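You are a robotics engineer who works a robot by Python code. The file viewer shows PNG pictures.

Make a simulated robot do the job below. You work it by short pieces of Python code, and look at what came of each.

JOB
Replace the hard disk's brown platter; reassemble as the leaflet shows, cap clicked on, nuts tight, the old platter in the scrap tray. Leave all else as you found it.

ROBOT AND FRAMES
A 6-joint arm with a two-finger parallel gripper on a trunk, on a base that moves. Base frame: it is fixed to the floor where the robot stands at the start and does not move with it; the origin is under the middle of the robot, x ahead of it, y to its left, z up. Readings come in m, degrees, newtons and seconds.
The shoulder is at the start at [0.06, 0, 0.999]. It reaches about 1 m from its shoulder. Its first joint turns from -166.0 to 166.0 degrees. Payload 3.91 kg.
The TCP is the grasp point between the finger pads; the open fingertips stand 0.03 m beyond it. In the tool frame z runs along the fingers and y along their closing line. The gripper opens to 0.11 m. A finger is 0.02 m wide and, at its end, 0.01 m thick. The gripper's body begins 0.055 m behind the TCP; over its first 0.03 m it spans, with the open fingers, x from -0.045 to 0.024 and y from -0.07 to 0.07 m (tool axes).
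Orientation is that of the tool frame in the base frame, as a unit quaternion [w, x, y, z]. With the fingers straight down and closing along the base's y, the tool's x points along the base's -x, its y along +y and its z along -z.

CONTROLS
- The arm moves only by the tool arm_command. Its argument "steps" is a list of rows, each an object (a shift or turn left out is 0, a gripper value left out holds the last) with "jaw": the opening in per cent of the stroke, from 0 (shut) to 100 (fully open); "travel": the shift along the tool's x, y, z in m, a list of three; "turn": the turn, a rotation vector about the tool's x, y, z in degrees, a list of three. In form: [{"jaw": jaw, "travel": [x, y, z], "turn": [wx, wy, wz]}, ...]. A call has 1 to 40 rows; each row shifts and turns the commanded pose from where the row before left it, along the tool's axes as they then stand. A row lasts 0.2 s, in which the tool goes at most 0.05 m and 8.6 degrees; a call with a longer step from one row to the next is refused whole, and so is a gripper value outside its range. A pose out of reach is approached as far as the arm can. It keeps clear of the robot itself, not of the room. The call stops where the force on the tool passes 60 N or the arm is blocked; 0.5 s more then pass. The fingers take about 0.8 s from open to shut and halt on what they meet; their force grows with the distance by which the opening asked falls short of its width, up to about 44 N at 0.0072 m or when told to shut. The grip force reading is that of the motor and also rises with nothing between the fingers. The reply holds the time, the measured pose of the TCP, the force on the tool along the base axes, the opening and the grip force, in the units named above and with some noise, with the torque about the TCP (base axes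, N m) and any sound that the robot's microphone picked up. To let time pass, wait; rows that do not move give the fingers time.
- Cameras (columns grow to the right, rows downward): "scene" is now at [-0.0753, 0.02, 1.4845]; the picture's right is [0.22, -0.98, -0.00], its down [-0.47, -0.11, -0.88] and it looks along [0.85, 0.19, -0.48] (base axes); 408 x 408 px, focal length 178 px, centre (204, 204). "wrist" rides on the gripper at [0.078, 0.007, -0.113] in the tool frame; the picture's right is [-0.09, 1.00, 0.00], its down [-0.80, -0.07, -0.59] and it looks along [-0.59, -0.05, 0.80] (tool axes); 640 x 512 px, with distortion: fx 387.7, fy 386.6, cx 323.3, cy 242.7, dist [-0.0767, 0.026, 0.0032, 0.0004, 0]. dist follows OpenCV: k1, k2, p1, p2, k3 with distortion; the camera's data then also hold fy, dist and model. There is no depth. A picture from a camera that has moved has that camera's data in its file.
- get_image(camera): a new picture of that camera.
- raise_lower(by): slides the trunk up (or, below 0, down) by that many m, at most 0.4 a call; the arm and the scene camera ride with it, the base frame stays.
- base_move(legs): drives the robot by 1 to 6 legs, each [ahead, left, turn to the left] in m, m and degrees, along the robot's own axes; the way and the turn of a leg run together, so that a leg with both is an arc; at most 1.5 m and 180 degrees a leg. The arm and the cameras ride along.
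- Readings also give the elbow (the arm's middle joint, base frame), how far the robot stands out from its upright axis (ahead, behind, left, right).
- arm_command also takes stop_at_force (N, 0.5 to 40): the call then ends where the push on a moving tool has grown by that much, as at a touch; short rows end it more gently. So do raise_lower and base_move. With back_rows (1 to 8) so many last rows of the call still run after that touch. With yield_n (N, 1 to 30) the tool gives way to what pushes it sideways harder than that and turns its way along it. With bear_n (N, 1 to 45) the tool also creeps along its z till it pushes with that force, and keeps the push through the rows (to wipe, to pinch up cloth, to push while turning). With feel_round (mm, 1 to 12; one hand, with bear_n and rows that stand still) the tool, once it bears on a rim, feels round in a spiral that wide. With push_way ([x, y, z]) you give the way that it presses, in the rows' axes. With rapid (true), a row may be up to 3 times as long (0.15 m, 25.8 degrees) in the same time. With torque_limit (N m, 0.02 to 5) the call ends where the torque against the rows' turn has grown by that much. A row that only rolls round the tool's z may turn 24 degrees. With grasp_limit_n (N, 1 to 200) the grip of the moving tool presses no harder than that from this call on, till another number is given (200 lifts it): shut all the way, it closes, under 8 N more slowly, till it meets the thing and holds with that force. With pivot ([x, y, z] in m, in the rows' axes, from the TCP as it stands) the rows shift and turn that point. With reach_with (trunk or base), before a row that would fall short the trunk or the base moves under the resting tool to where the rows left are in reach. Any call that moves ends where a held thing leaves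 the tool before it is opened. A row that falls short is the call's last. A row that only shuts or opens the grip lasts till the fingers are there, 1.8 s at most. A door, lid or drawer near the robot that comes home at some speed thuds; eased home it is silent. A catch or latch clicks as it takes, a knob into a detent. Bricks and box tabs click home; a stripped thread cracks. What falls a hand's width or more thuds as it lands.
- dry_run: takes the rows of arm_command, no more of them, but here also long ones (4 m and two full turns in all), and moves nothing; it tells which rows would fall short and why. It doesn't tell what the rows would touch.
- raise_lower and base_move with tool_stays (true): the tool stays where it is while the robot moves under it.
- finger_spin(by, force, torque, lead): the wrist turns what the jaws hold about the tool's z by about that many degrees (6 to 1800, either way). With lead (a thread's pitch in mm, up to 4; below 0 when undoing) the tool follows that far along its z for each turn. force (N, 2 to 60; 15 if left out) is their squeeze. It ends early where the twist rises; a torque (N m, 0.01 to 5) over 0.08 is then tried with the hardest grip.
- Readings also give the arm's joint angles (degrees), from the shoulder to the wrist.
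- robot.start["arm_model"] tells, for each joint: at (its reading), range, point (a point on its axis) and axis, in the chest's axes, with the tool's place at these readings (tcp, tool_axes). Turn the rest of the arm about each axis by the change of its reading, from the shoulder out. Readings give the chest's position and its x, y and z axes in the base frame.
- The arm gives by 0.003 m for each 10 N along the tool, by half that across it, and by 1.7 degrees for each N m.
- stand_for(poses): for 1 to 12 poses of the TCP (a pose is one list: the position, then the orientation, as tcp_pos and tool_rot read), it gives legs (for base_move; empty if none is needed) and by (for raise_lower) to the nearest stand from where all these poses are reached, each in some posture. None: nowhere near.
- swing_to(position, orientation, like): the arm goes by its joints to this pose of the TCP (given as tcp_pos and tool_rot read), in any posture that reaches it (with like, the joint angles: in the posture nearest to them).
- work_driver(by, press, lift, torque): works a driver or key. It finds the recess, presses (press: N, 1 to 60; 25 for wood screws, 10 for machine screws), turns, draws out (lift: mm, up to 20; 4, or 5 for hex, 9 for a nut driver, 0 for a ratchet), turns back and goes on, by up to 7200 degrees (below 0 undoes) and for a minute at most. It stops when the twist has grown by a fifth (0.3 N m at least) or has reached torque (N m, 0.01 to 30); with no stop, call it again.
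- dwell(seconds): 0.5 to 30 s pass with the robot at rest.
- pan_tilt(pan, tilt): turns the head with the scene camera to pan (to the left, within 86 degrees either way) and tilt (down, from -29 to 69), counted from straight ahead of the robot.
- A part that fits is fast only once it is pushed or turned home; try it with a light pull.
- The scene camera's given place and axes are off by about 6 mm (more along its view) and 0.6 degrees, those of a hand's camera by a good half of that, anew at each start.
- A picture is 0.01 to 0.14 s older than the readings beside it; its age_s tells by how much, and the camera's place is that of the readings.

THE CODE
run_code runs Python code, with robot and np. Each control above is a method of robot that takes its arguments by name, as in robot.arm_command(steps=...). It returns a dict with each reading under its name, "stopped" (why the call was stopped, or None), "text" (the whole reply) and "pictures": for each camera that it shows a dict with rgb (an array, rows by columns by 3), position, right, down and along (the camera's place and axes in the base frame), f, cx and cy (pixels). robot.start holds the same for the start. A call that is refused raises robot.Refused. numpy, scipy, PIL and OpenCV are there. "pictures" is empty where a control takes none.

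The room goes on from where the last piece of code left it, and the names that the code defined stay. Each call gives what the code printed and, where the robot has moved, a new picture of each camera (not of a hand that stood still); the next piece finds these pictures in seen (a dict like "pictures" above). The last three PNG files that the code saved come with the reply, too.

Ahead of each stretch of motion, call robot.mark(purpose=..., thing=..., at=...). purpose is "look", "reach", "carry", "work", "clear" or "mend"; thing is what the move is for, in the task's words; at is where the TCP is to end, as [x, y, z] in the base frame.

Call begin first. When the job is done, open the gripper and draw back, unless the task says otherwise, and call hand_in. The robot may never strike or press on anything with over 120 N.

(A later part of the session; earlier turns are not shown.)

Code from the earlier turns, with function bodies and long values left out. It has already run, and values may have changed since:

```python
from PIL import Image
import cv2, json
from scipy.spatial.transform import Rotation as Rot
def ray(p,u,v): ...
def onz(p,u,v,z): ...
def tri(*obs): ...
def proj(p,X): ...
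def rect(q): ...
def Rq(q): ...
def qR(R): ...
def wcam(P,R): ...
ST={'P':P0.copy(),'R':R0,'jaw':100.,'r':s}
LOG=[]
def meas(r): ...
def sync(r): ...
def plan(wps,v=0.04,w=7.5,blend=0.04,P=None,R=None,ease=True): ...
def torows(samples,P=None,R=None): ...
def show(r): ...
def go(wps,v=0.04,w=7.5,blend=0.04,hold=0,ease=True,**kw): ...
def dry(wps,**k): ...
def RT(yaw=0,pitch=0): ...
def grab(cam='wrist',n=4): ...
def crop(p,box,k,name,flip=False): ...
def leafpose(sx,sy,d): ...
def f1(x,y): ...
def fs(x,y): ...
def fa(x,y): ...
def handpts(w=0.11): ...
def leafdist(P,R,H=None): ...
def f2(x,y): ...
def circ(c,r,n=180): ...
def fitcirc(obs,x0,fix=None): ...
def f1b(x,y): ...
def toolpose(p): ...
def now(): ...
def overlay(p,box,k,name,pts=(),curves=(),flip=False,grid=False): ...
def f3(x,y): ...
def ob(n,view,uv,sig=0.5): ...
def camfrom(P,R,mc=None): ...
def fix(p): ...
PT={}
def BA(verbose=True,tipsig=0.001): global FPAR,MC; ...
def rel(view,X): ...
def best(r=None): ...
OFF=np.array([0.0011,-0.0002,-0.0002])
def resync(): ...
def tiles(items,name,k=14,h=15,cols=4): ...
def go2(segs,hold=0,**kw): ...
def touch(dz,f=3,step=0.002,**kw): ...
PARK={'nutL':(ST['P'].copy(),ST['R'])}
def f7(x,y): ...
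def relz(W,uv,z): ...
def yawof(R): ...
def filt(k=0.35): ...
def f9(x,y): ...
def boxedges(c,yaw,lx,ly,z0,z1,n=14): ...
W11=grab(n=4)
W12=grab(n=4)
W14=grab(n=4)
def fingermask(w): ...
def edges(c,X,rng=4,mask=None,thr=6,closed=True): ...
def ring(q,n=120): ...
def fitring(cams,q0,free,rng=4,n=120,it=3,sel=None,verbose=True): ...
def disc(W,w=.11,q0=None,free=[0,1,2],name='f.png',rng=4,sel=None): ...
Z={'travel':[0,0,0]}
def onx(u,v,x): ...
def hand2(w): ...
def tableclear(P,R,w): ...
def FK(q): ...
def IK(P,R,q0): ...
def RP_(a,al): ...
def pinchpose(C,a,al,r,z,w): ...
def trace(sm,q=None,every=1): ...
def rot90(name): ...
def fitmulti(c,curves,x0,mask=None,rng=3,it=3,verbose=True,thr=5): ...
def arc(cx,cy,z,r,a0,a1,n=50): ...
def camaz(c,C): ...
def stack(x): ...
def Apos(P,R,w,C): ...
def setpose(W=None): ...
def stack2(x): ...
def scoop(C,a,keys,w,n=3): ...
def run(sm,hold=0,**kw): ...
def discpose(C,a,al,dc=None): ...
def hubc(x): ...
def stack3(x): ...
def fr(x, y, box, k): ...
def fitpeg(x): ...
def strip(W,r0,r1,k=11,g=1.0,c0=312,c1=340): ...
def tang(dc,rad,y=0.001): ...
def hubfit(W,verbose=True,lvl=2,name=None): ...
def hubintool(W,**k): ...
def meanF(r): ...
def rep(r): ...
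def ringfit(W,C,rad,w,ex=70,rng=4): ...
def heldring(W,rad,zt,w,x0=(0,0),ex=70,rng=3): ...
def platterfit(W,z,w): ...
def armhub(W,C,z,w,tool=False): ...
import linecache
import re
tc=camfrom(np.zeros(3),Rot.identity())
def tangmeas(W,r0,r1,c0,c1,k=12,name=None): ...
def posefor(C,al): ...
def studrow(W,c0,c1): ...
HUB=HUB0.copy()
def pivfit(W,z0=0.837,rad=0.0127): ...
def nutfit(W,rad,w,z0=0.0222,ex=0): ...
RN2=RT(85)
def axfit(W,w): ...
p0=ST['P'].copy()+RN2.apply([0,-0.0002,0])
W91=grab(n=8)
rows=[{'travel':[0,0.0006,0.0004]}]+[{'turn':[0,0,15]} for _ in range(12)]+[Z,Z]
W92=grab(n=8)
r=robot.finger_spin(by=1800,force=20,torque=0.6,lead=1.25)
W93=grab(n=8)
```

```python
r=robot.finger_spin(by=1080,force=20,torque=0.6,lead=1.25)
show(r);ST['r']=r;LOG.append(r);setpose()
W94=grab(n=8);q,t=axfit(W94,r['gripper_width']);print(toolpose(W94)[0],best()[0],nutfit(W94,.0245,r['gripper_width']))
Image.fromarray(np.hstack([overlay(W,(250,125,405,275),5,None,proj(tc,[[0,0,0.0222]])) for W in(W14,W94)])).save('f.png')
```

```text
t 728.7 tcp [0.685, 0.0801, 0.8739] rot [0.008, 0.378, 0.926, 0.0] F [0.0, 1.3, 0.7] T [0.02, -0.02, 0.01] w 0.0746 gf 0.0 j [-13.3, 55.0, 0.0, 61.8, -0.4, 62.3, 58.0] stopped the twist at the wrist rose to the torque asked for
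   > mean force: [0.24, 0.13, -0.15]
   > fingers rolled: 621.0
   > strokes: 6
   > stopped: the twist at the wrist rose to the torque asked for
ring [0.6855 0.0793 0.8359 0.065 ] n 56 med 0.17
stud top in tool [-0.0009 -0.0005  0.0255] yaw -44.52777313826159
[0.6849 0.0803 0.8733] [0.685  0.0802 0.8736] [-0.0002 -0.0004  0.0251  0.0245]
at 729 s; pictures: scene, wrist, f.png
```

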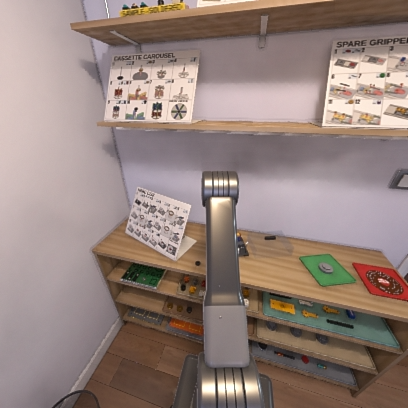

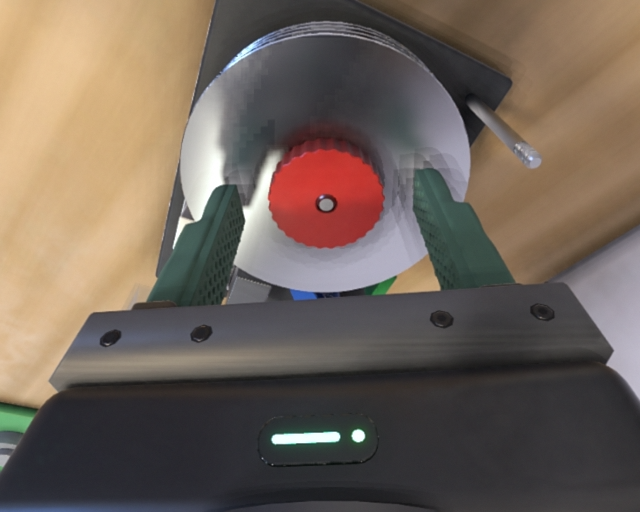

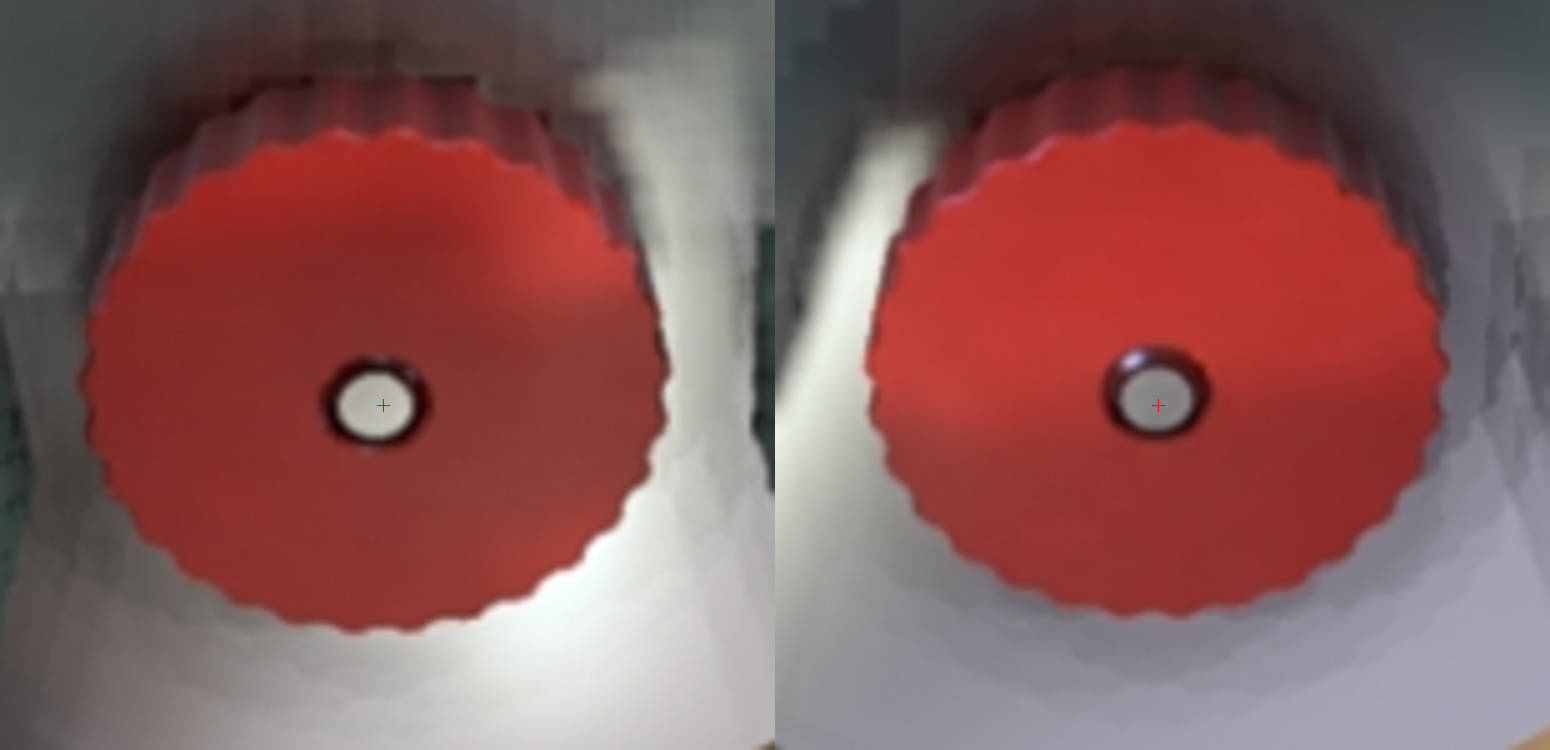

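```python
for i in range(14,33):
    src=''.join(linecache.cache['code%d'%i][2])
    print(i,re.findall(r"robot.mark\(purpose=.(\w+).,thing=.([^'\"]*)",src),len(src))
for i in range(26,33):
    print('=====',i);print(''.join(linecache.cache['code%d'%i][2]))
Image.fromarray(np.hstack([W11['rgb'],W12['rgb']])).save('a.png');print(toolpose(W11)[0],toolpose(W12)[0])
```

```text
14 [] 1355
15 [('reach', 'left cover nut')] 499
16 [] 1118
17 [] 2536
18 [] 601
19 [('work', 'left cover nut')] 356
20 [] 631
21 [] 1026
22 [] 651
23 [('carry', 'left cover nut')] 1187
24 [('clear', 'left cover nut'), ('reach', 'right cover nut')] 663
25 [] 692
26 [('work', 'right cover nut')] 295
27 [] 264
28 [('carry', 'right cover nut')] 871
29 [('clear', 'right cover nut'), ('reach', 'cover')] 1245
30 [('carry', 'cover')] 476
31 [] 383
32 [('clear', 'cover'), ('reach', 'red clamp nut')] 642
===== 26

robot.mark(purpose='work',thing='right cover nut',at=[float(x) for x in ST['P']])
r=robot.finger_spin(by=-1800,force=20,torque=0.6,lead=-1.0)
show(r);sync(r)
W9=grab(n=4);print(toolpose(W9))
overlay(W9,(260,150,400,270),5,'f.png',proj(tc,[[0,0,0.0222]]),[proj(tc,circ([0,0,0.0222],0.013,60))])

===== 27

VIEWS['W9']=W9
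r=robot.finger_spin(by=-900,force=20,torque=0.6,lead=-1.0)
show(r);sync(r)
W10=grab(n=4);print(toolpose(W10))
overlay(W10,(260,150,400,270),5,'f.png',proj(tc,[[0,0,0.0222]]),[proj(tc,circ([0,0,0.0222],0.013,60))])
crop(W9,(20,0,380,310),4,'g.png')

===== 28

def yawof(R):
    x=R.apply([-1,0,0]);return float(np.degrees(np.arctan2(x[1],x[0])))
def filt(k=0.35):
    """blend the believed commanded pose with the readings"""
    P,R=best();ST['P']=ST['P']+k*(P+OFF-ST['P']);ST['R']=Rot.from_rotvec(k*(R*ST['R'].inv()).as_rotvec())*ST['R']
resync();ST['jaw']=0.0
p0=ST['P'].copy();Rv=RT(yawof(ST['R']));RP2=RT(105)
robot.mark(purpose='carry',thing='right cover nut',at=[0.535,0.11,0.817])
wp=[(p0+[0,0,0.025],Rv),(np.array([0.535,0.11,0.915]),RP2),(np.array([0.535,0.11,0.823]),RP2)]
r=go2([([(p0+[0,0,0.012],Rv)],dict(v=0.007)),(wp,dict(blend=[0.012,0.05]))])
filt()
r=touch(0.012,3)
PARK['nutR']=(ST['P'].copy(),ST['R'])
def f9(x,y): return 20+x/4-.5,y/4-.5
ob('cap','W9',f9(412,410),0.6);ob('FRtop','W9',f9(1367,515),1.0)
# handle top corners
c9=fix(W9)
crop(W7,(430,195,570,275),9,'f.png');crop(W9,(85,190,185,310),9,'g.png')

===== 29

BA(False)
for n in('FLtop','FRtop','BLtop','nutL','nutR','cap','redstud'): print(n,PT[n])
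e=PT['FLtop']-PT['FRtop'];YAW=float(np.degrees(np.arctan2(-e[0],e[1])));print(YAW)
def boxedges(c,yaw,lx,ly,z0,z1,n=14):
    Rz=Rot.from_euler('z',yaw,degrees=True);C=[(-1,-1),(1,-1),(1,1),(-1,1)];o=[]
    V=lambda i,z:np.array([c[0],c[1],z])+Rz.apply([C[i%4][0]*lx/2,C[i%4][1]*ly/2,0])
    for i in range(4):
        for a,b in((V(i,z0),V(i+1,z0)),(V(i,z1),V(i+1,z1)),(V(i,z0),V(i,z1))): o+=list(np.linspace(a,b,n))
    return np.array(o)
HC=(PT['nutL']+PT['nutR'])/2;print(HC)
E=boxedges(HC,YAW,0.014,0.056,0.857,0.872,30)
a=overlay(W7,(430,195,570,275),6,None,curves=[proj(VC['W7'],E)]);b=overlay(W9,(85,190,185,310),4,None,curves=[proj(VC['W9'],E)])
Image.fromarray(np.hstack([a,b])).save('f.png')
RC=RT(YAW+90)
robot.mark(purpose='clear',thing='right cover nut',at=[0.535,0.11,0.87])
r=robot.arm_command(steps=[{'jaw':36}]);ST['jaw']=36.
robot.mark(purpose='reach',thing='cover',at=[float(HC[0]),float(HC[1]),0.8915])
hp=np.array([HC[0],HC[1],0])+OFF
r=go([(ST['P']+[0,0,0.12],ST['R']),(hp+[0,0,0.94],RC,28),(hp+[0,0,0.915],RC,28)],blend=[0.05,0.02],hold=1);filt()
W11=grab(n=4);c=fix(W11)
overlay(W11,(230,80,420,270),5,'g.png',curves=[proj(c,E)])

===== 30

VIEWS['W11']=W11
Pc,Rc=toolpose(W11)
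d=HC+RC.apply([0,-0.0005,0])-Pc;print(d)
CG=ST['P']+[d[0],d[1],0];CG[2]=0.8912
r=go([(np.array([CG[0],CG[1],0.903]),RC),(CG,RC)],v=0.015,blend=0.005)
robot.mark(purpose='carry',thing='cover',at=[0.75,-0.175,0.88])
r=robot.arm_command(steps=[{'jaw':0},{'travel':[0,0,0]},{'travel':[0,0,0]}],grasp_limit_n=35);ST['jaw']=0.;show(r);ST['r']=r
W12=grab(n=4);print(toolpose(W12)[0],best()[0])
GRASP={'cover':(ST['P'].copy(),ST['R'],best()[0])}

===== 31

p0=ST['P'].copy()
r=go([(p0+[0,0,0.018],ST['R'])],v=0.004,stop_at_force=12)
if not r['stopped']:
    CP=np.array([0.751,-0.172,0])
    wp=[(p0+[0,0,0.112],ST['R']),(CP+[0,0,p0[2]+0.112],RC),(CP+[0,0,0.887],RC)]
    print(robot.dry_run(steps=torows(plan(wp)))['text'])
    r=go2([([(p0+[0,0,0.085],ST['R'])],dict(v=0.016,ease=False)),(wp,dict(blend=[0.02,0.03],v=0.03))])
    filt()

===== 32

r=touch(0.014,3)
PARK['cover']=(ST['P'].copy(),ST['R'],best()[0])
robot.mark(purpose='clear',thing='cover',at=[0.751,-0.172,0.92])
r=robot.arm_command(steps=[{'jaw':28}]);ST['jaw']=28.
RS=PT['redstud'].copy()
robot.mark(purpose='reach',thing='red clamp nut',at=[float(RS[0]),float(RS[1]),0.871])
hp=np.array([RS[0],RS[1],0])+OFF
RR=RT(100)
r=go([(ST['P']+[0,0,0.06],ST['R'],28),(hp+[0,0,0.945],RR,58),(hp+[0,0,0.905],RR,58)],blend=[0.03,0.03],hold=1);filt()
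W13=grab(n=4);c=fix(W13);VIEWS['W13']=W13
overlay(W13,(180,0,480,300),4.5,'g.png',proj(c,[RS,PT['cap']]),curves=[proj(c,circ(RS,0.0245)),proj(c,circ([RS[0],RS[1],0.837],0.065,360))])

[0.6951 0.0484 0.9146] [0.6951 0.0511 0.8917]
at 729 s; pictures: a.png
```

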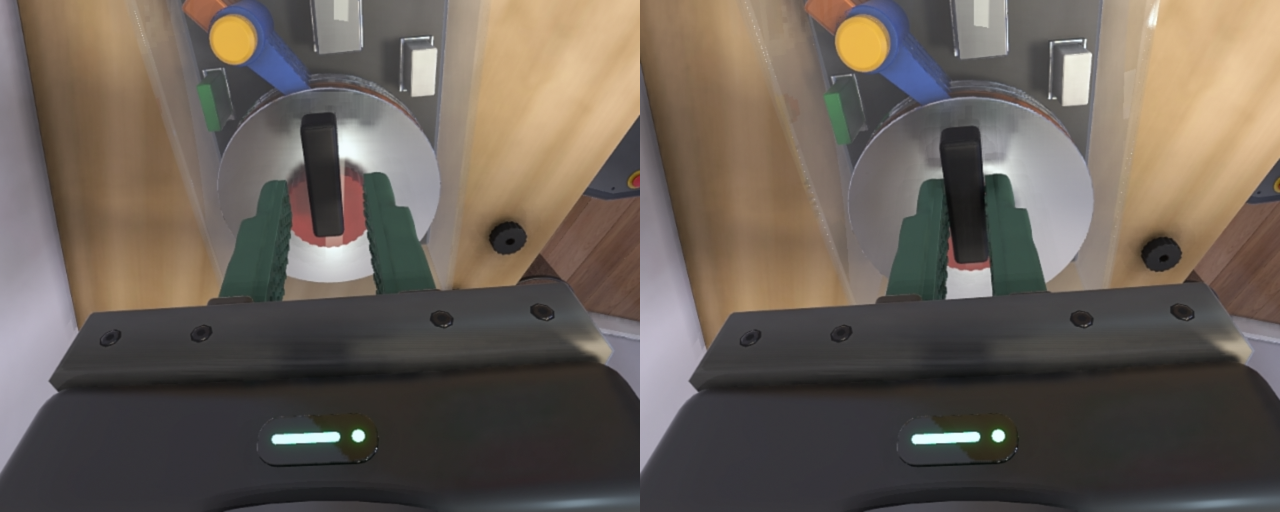

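```python
ST['jaw']=r['gripper_width']/0.11*100
RC=RT(107.5);CPk=PARK['cover'][2].copy()
robot.mark(purpose='clear',thing='red clamp nut',at=[0.685,0.08,0.92])
robot.mark(purpose='reach',thing='cover',at=[float(x) for x in CPk])
hp=np.array([CPk[0],CPk[1],0])
wp=[(ST['P']+[0,0,0.055],RT(-30),ST['jaw']),(hp+[0,0,0.94],RT(92),30),(hp+[0,0,0.899],RC,28)]
sm=plan(wp,blend=[0.025,0.03],w=8.2);print(len(sm),robot.dry_run(steps=torows(sm))['text'],min(leafdist(p,r_) for p,r_,j in sm))
r=run(sm,hold=1,grasp_limit_n=200)
W95=grab(n=8);Pc,Rc=toolpose(W95);print(Pc,best()[0],yawof(Rc),yawof(toolpose(W11)[1]),yawof(toolpose(W12)[1]))
Image.fromarray(np.hstack([overlay(W,(280,95,370,275),6,None) for W in(W11,W95,W12)])).save('f.png')
```

```text
20 every row is in reach 0.08759117537748458
t 734.2 tcp [0.7514, -0.1717, 0.8983] rot [0.001, 0.806, -0.592, 0.0] F [0.5, 0.9, 0.8] T [0.02, -0.01, 0.0] w 0.0316 gf 0.0 j [8.6, 64.2, 0.0, 38.3, -0.1, 77.4, -116.0] stopped None
   > joints allow a turn about the tool's z of: [280.0, -50.0]
   err mm [ 1.6326 -0.1729 -0.7   ] deg [-0.0924  0.0678 -0.0939]
[ 0.7489 -0.1727  0.8986] [ 0.7501 -0.1722  0.8985] 107.40607599287567 107.56971387574124 107.54277716726234
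at 734 s; pictures: scene, wrist, f.png
```

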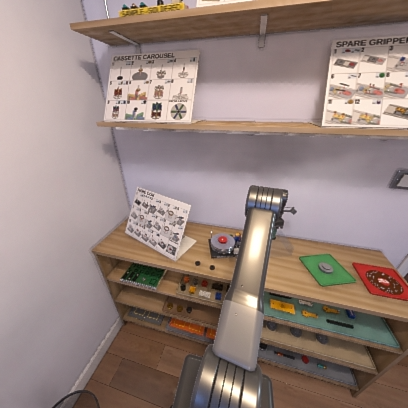

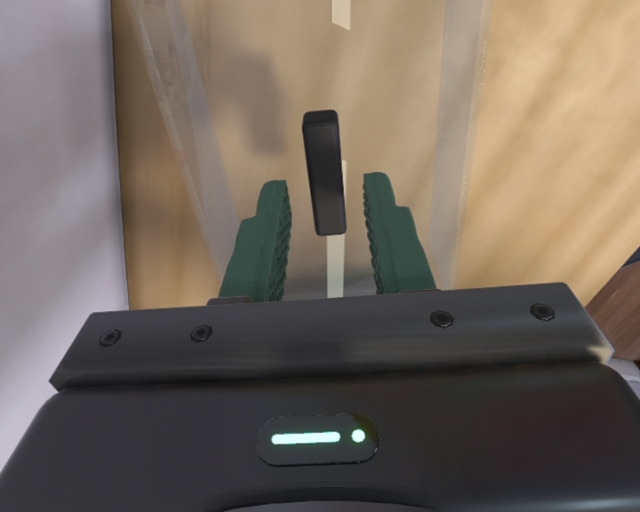

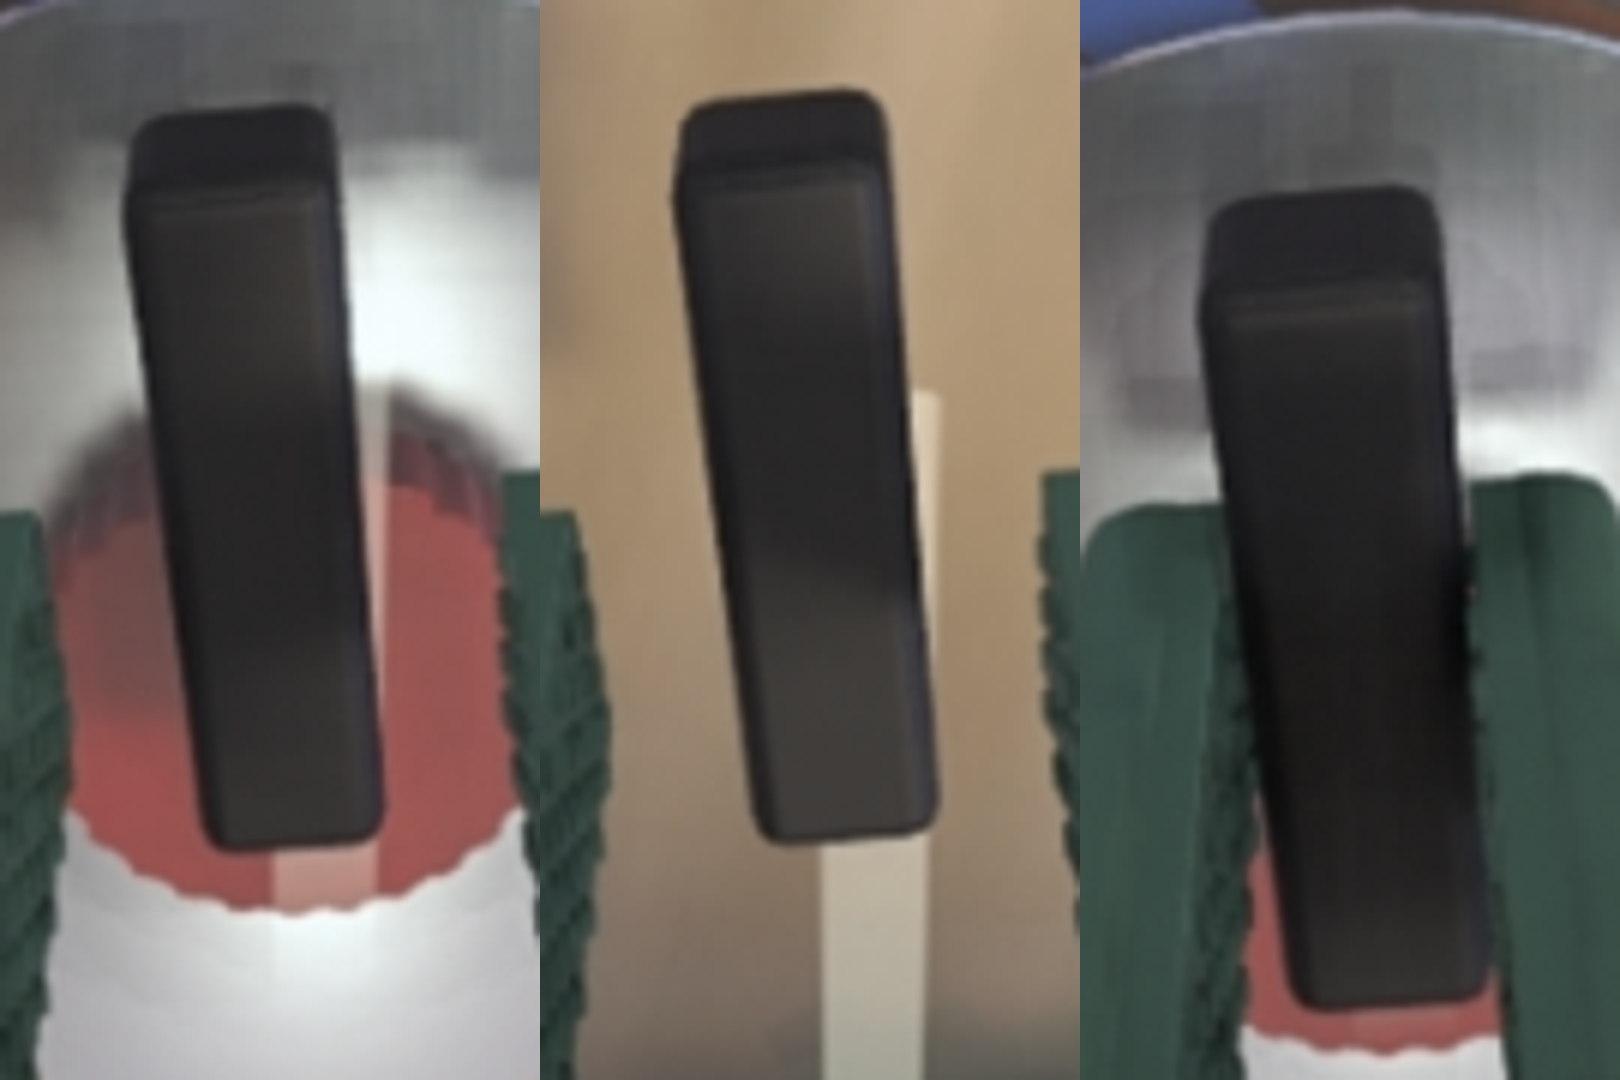

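```python
def handlecurves(x,L=0.056,Wd=0.0155,H=0.015):
    cx,cy,z,th=x[:4];th=th*10
    T=lambda P:np.array([[cx+p[0]*np.cos(th)-p[1]*np.sin(th),cy+p[0]*np.sin(th)+p[1]*np.cos(th),z+p[2]] for p in P])
    ys=np.linspace(-.004,.004,10);xs=np.linspace(-L/2+.004,L/2-.003,30)
    return [T([(-L/2,y,0.0005) for y in ys]),T([(L/2,y,H) for y in ys]),T([(a,-Wd/2,0.001) for a in xs]),T([(a,Wd/2,0.001) for a in xs])]
def handlefit(W,z,fixz=True,w=.031,L=0.056,Wd=0.0155,x0=(0,0)):
    t=camfrom(np.zeros(3),Rot.identity());t['rgb']=W['rgb']
    f=lambda x:handlecurves([x[0],x[1],z,x[2]],L,Wd)
    x=fitmulti(t,f,[x0[0],x0[1],0.],fingermask(w),rng=5,thr=3,verbose=False)
    print('handle x,y',np.round(x[:2]*1000,2),'yaw',round(np.degrees(x[2]*10),2))
    return x,overlay(W,(280,95,370,275),6,None,curves=[proj(t,X) for X in f(x)])
z12=0.0197
o=[handlefit(W11,z12+0.0231),handlefit(W95,z12+0.0232),handlefit(W12,z12,w=.015)]
Image.fromarray(np.hstack([a[1] for a in o])).save('f.png')
```

```text
handle x,y [ 0.16 -1.19] yaw 0.14
handle x,y [ 1.2  -0.18] yaw -0.15
handle x,y [-1.7  -0.14] yaw 0.22
at 734 s; pictures: f.png
```

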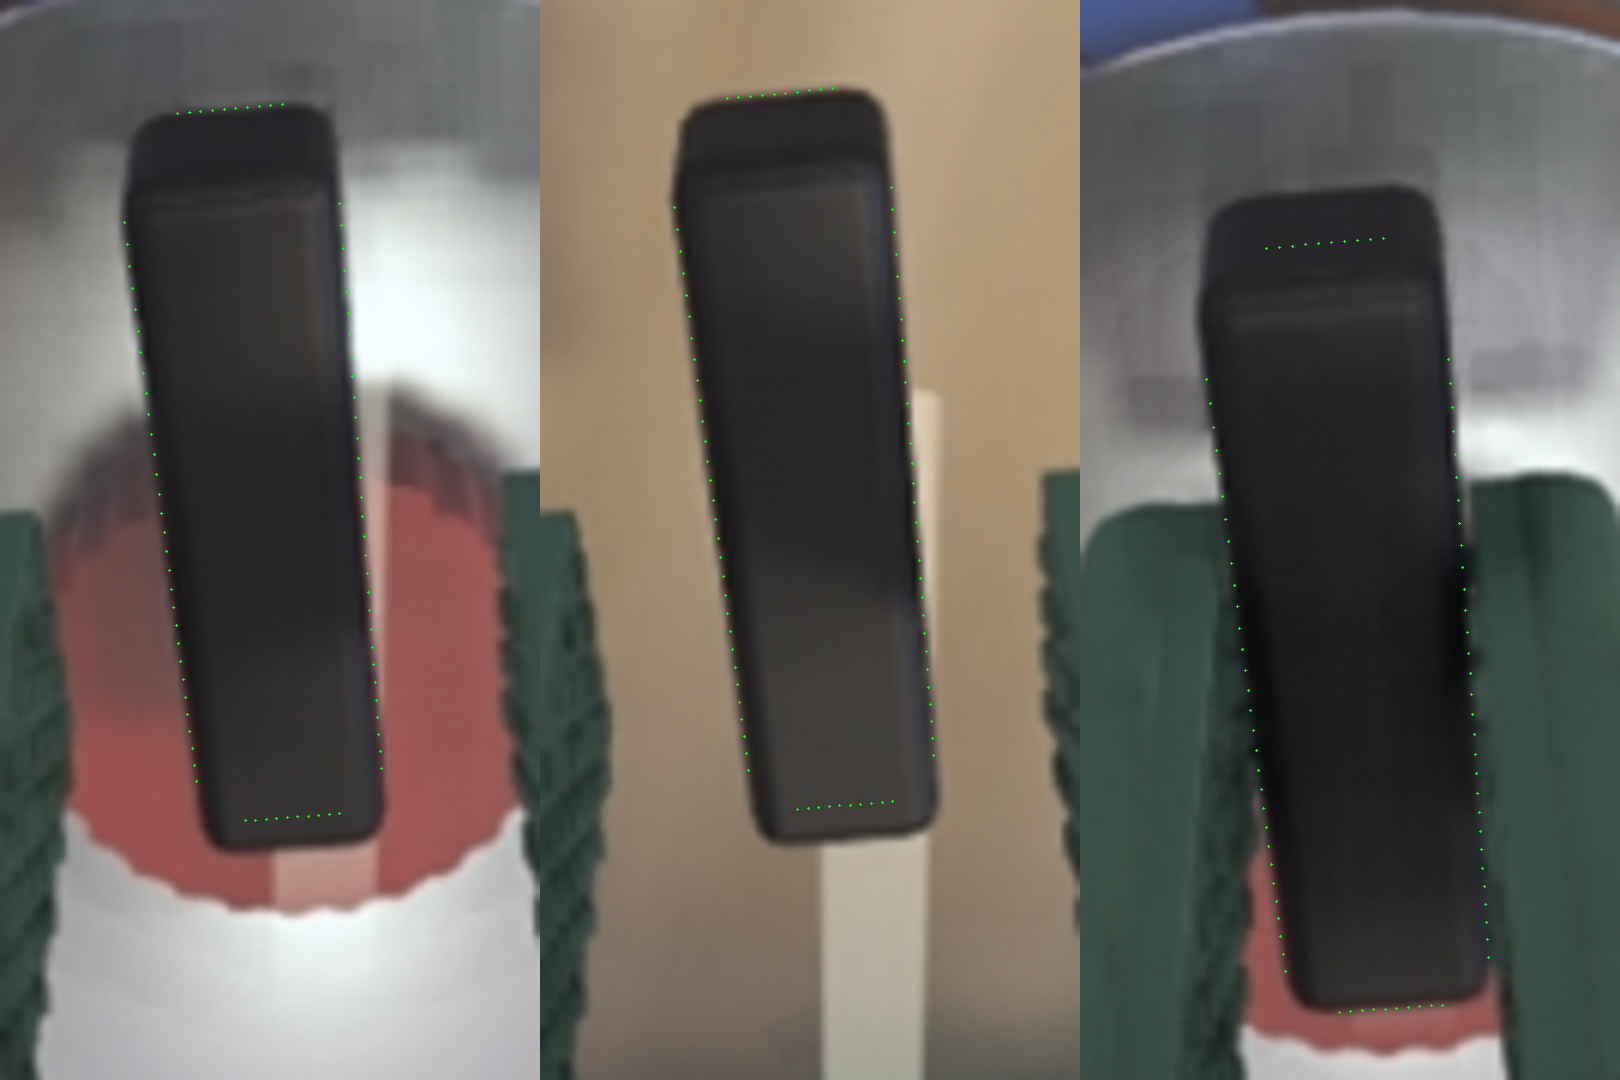

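```python
o=[handlefit(W11,z12+0.0231,L=.0598),handlefit(W95,z12+0.0232,L=.0598),handlefit(W12,z12,w=.015,L=.0598)]
dx=o[1][0][:2]-o[2][0][:2];print(dx)
assert np.abs(dx).max()<0.004
setpose();d=RC.apply([dx[0],dx[1],0]);G=ST['P']+d;G[2]=0.8753
r=go([(ST['P']+d-[0,0,0.010],RC),(G,RC)],v=0.012,blend=0.005,hold=1)
W96=grab(n=6);o2=handlefit(W96,z12,L=.0598);print(toolpose(W96)[0],best()[0])
Image.fromarray(np.hstack([o[1][1],o2[1],o[2][1]])).save('f.png')
```

```text
handle x,y [-1.65 -1.19] yaw 0.12
handle x,y [-0.71 -0.17] yaw -0.16
handle x,y [ 0.15 -0.12] yaw 0.26
[-0.0009 -0.0001]
t 735.0 tcp [0.7499, -0.1696, 0.8744] rot [-0.002, 0.806, -0.592, -0.002] F [-0.6, 0.4, -0.1] T [-0.03, -0.05, -0.02] w 0.0316 gf 0.0 j [8.7, 65.5, 0.0, 39.5, 0.4, 74.9, -116.1] stopped None
   > joints allow a turn about the tool's z of: [280.0, -50.0]
   err mm [-0.0458  1.7517 -0.9   ] deg [ 0.3203  0.0493 -0.0939]
handle x,y [ 0.6  -0.19] yaw -0.11
[ 0.7488 -0.1716  0.874 ] [ 0.7494 -0.1706  0.8742]
at 735 s; pictures: scene, wrist, f.png
```

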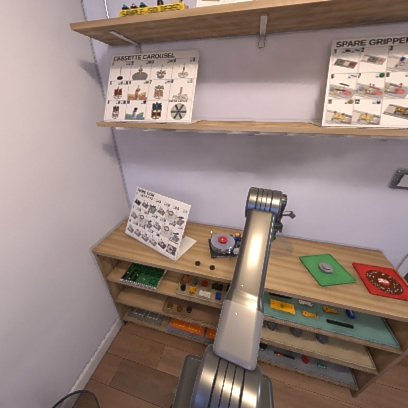

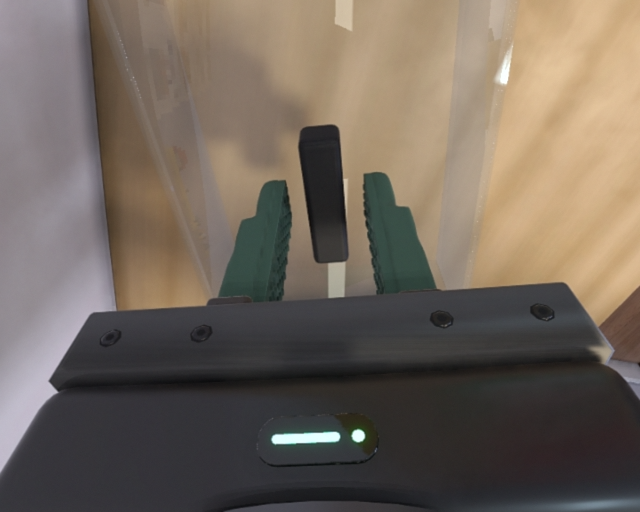

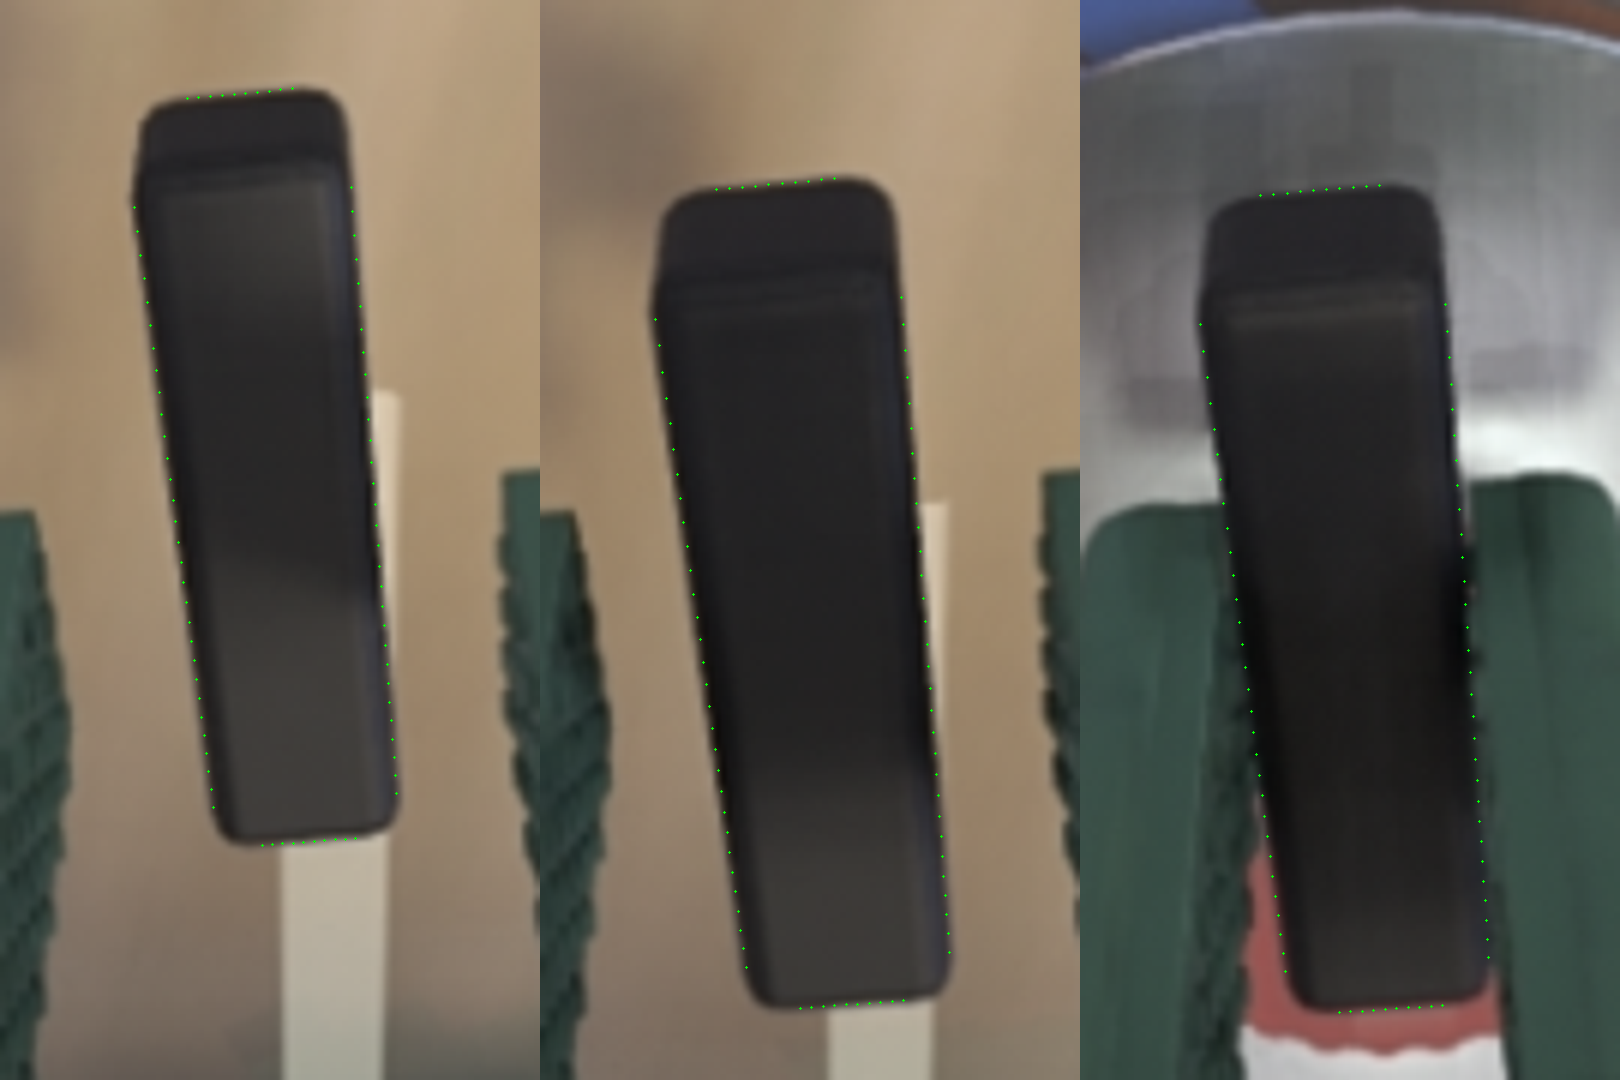

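```python
robot.mark(purpose='carry',thing='cover',at=[0.695,0.0515,0.8916])
r=robot.arm_command(steps=[{'jaw':0},Z,Z],grasp_limit_n=35);ST['jaw']=0.;show(r);ST['r']=r
W97=grab(n=4);handlefit(W97,z12-.001,L=.0598,w=.015)
p0=ST['P'].copy();CV=np.array([0.695,0.0515,0])+OFF*0.3+RC.apply([-0.0007,0,0])
wp=[(p0+[0,0,0.12],RC),(CV+[0,0,0.997],RC),(CV+[0,0,0.972],RC)]
sm=plan(wp,blend=[0.025,0.012],v=0.03);print([np.round(p,3).tolist() for p,_,_ in sm])
dr=robot.dry_run(steps=torows(sm))['text'];print(dr);assert 'every row' in dr
r=run(sm,hold=2)
W98=grab(n=8);Pc,Rc=toolpose(W98);print(Pc,best()[0],np.degrees((Rc*RC.inv()).as_rotvec()));handlefit(W98,z12-.001,L=.0598,w=.015)
c=fix(W98);overlay(W98,(120,0,520,310),3.5,'f.png',proj(c,[PT['cap'],PT['nutR'],PT['redstud']]),[proj(c,circ(HUB,.065,120))])
```

```text
t 736.6 tcp [0.7495, -0.1699, 0.8746] rot [-0.001, 0.806, -0.592, -0.002] F [-0.4, 0.7, 0.1] T [0.16, -0.14, -0.04] w 0.0155 gf 33.9 j [8.7, 65.5, 0.0, 39.4, 0.3, 75.1, -116.1] stopped None
   > mean force: [0.19, -0.25, 0.03]
   > joints allow a turn about the tool's z of: [280.0, -50.0]
handle x,y [ 0.79 -0.13] yaw 0.07
[[0.75, -0.171, 0.892], [0.75, -0.171, 0.92], [0.75, -0.171, 0.948], [0.75, -0.171, 0.975], [0.746, -0.155, 0.995], [0.739, -0.128, 0.996], [0.733, -0.101, 0.996], [0.726, -0.074, 0.996], [0.719, -0.047, 0.996], [0.713, -0.02, 0.996], [0.706, 0.007, 0.997], [0.7, 0.034, 0.997], [0.695, 0.052, 0.983], [0.695, 0.052, 0.972]]
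every row is in reach
t 739.9 tcp [0.6949, 0.0529, 0.9735] rot [-0.002, 0.805, -0.593, -0.003] F [0.5, -0.2, -3.1] T [0.01, 0.02, -0.01] w 0.0155 gf 33.4 j [-10.5, 49.7, 0.0, 54.5, 0.4, 75.7, -96.9] stopped None
   > mean force: [0.04, -0.1, -2.35]
   > joints allow a turn about the tool's z of: [270.0, -70.0]
   err mm [-0.2195  0.7924  1.56  ] deg [ 0.3882  0.1417 -0.2541]
[0.695  0.0513 0.972 ] [0.6949 0.0521 0.9727] [ 0.2964 -0.0002 -0.124 ]
handle x,y [ 0.8  -0.11] yaw 0.13
at 740 s; pictures: scene, wrist, f.png
```

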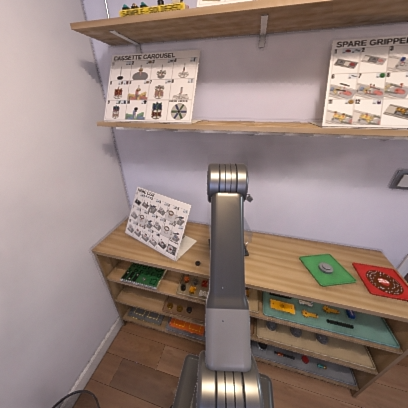

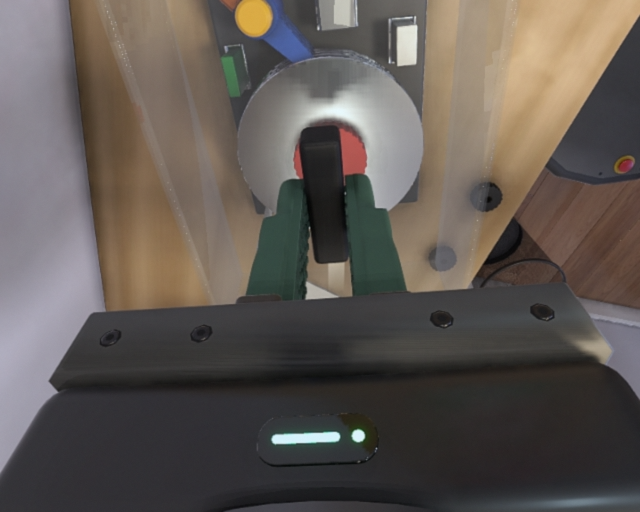

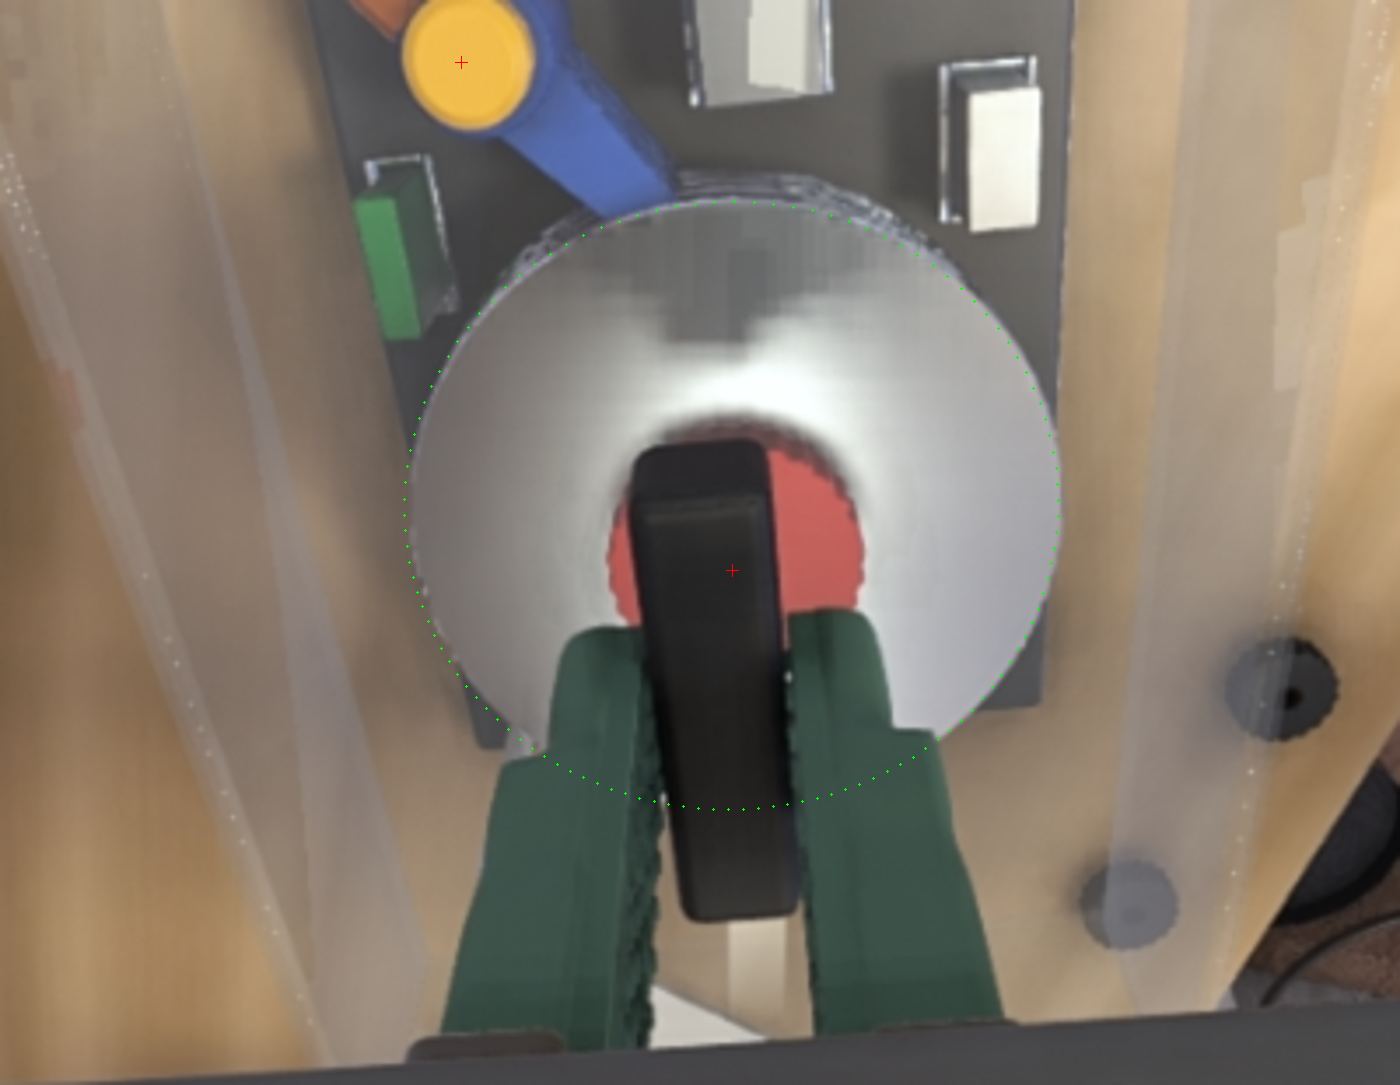

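```python
STUDS=np.array([[0.7231,0.1475],[0.6672,-0.0468]]);CAPn=np.array([0.7476,0.001]);HUBn=np.array([0.6868,0.0785])
def drivefit(W,w=.0155):
    c=fix(W);Pc,Rc=toolpose(W);m=fingermask(w)
    hm=np.zeros_like(m);cv2.fillConvexPoly(hm,np.array([[297,122],[343,120],[352,268],[310,268]],np.int32),1);m=m|hm
    q,E=fitring([(c,m)],[*HUBn,0.8365,0.065],[0,1,2],rng=5,sel=lambda a:abs((a-camaz(c,HUB)+180)%360-180)>45,verbose=False)
    zc=q[2]+0.0085
    k,E=fitring([(c,m)],[*(CAPn+q[:2]-HUBn),zc,0.0102],[0,1,3],rng=4,n=60,verbose=False)
    a=np.arctan2(*(k[:2]-q[:2])[::-1])-np.arctan2(*(CAPn-HUBn)[::-1])
    Rm=np.array([[np.cos(a),-np.sin(a)],[np.sin(a),np.cos(a)]]);S=(STUDS-HUBn)@Rm.T+q[:2]
    print('hub',q[:3],'cap',k,'dist',np.linalg.norm(k[:2]-q[:2]).round(4),'yaw',np.degrees(a).round(2),'tool',Pc,round(yawof(Rc),2))
    return np.c_[S,[q[2]+0.0185]*2],Pc,Rc,overlay(W,(200,0,460,290),3,None,curves=[proj(c,ring(q,120)),proj(c,ring(k,30))])
S12,P12,R12,im12=drivefit(W12);HT=R12.inv().apply(S12-P12);print(HT)
S11,P11,R11,im11=drivefit(W11,.031);print(R11.inv().apply(S11-P11))
HT=HT+[0.00065,0,-0.001]
def covererr(W):
    S,Pc,Rc,im=drivefit(W);H=Pc+Rc.apply(HT);e=(S-H)[:,:2]
    v=(H[0]-H[1])[:2];dy=np.degrees(np.cross(v,e[0]-e[1])/(v@v))
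    print('stud-hole mm',np.round(e*1e3,2).tolist(),'mean',np.round(e.mean(0)*1e3,2),'yaw',round(float(dy),2),'hole z',H[:,2],'gap',(H-S)[:,2].round(4));return e.mean(0),dy,im
e,dy,im=covererr(W98)
Image.fromarray(np.hstack([im12,im])).save('f.png')
```

```text
hub [0.6867 0.0792 0.8362] cap [0.748  0.0024 0.8447 0.0101] dist 0.0982 yaw 0.52 tool [0.6951 0.0511 0.8917] 107.54
[[-0.0846 -0.0553  0.0373]
 [ 0.0848  0.055   0.0367]]
hub [0.6869 0.0791 0.8355] cap [0.7481 0.0022 0.844  0.0101] dist 0.0983 yaw 0.42 tool [0.6951 0.0484 0.9146] 107.57
[[-0.0867 -0.0563  0.061 ]
 [ 0.0825  0.0544  0.0603]]
hub [0.6861 0.0781 0.8366] cap [0.7472 0.0011 0.8451 0.0104] dist 0.0983 yaw 0.33 tool [0.695  0.0513 0.972 ] 107.38
stud-hole mm [[-0.67, -0.83], [-0.76, -0.81]] mean [-0.72 -0.82] yaw -0.03 hole z [0.9362 0.9358] gap [0.0811 0.0807]
at 740 s; pictures: f.png
```

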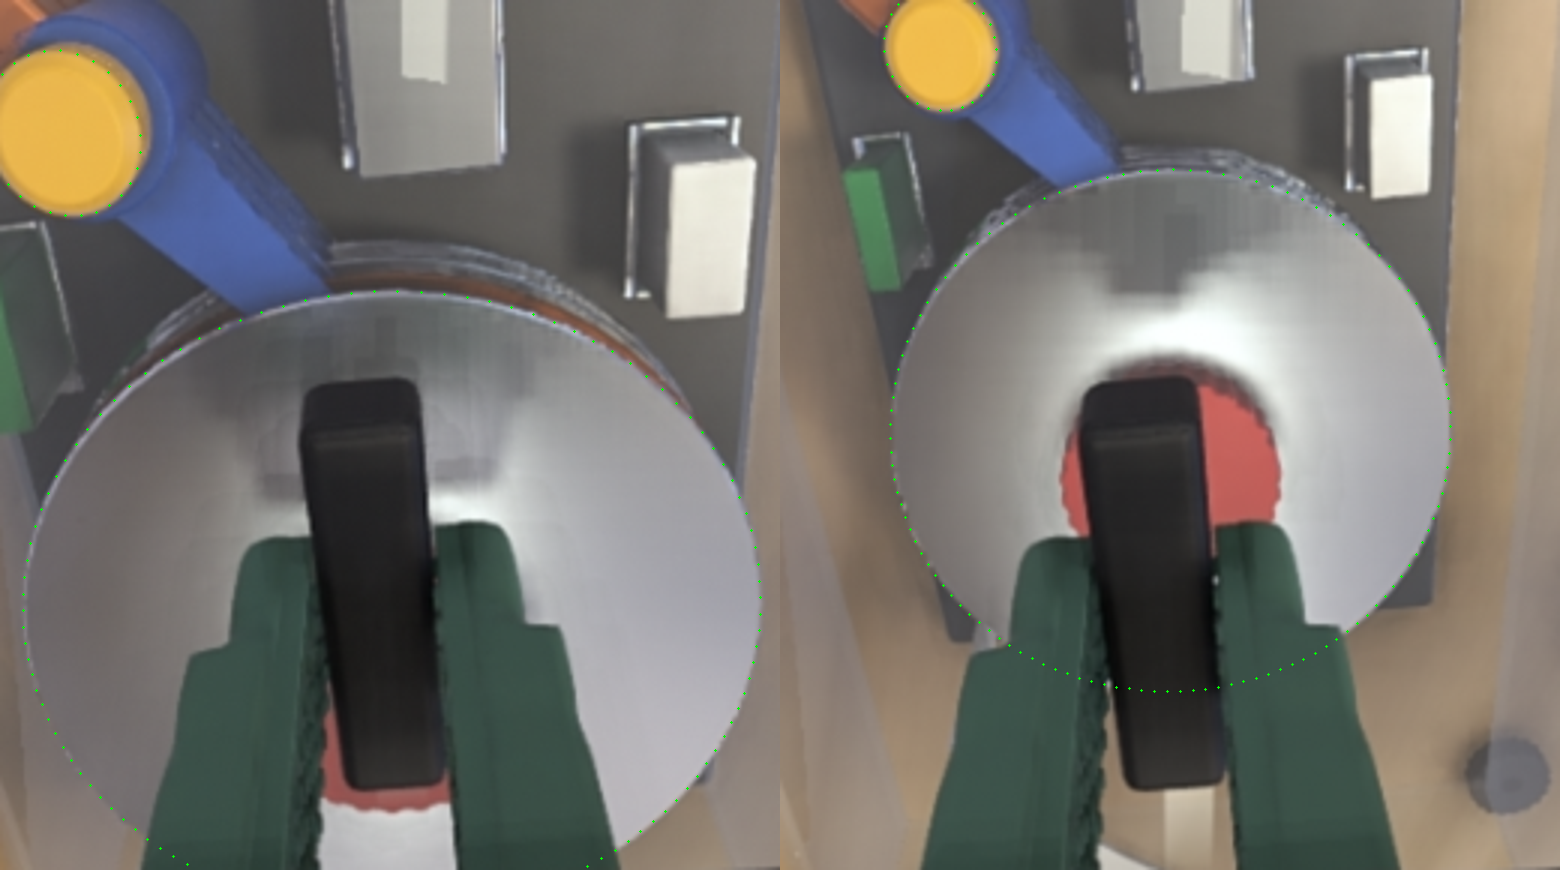

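```python
p0=ST['P'].copy();d=np.r_[e,0]
r=go([(p0+d-[0,0,0.008],RC),(p0+d-[0,0,0.0605],RC)],v=0.005,blend=0.003,ease=False,hold=1,stop_at_force=4)
W99=grab(n=8);e,dy,im=covererr(W99);handlefit(W99,z12-.001,L=.0598,w=.015);Image.fromarray(np.hstack([im12,im])).save('f.png')
```

```text
t 742.9 tcp [0.6964, 0.0509, 0.9114] rot [-0.002, 0.805, -0.593, -0.003] F [-0.4, 0.3, -2.0] T [-0.03, -0.02, -0.02] w 0.0155 gf 33.3 j [-10.5, 53.3, 0.0, 58.1, 0.4, 68.5, -97.0] stopped None
   > joints allow a turn about the tool's z of: [270.0, -70.0]
   err mm [ 1.9962 -0.3888 -0.04  ] deg [ 0.3882  0.1417 -0.2541]
hub [0.6865 0.0775 0.836 ] cap [0.748  0.0011 0.8445 0.0101] dist 0.0981 yaw 0.72 tool [0.695  0.0506 0.9111] 107.41
stud-hole mm [[-0.59, -0.55], [0.53, -0.86]] mean [-0.03 -0.71] yaw 0.33 hole z [0.8754 0.8749] gap [0.0209 0.0204]
handle x,y [ 0.8  -0.13] yaw 0.09
at 743 s; pictures: scene, wrist, f.png
```

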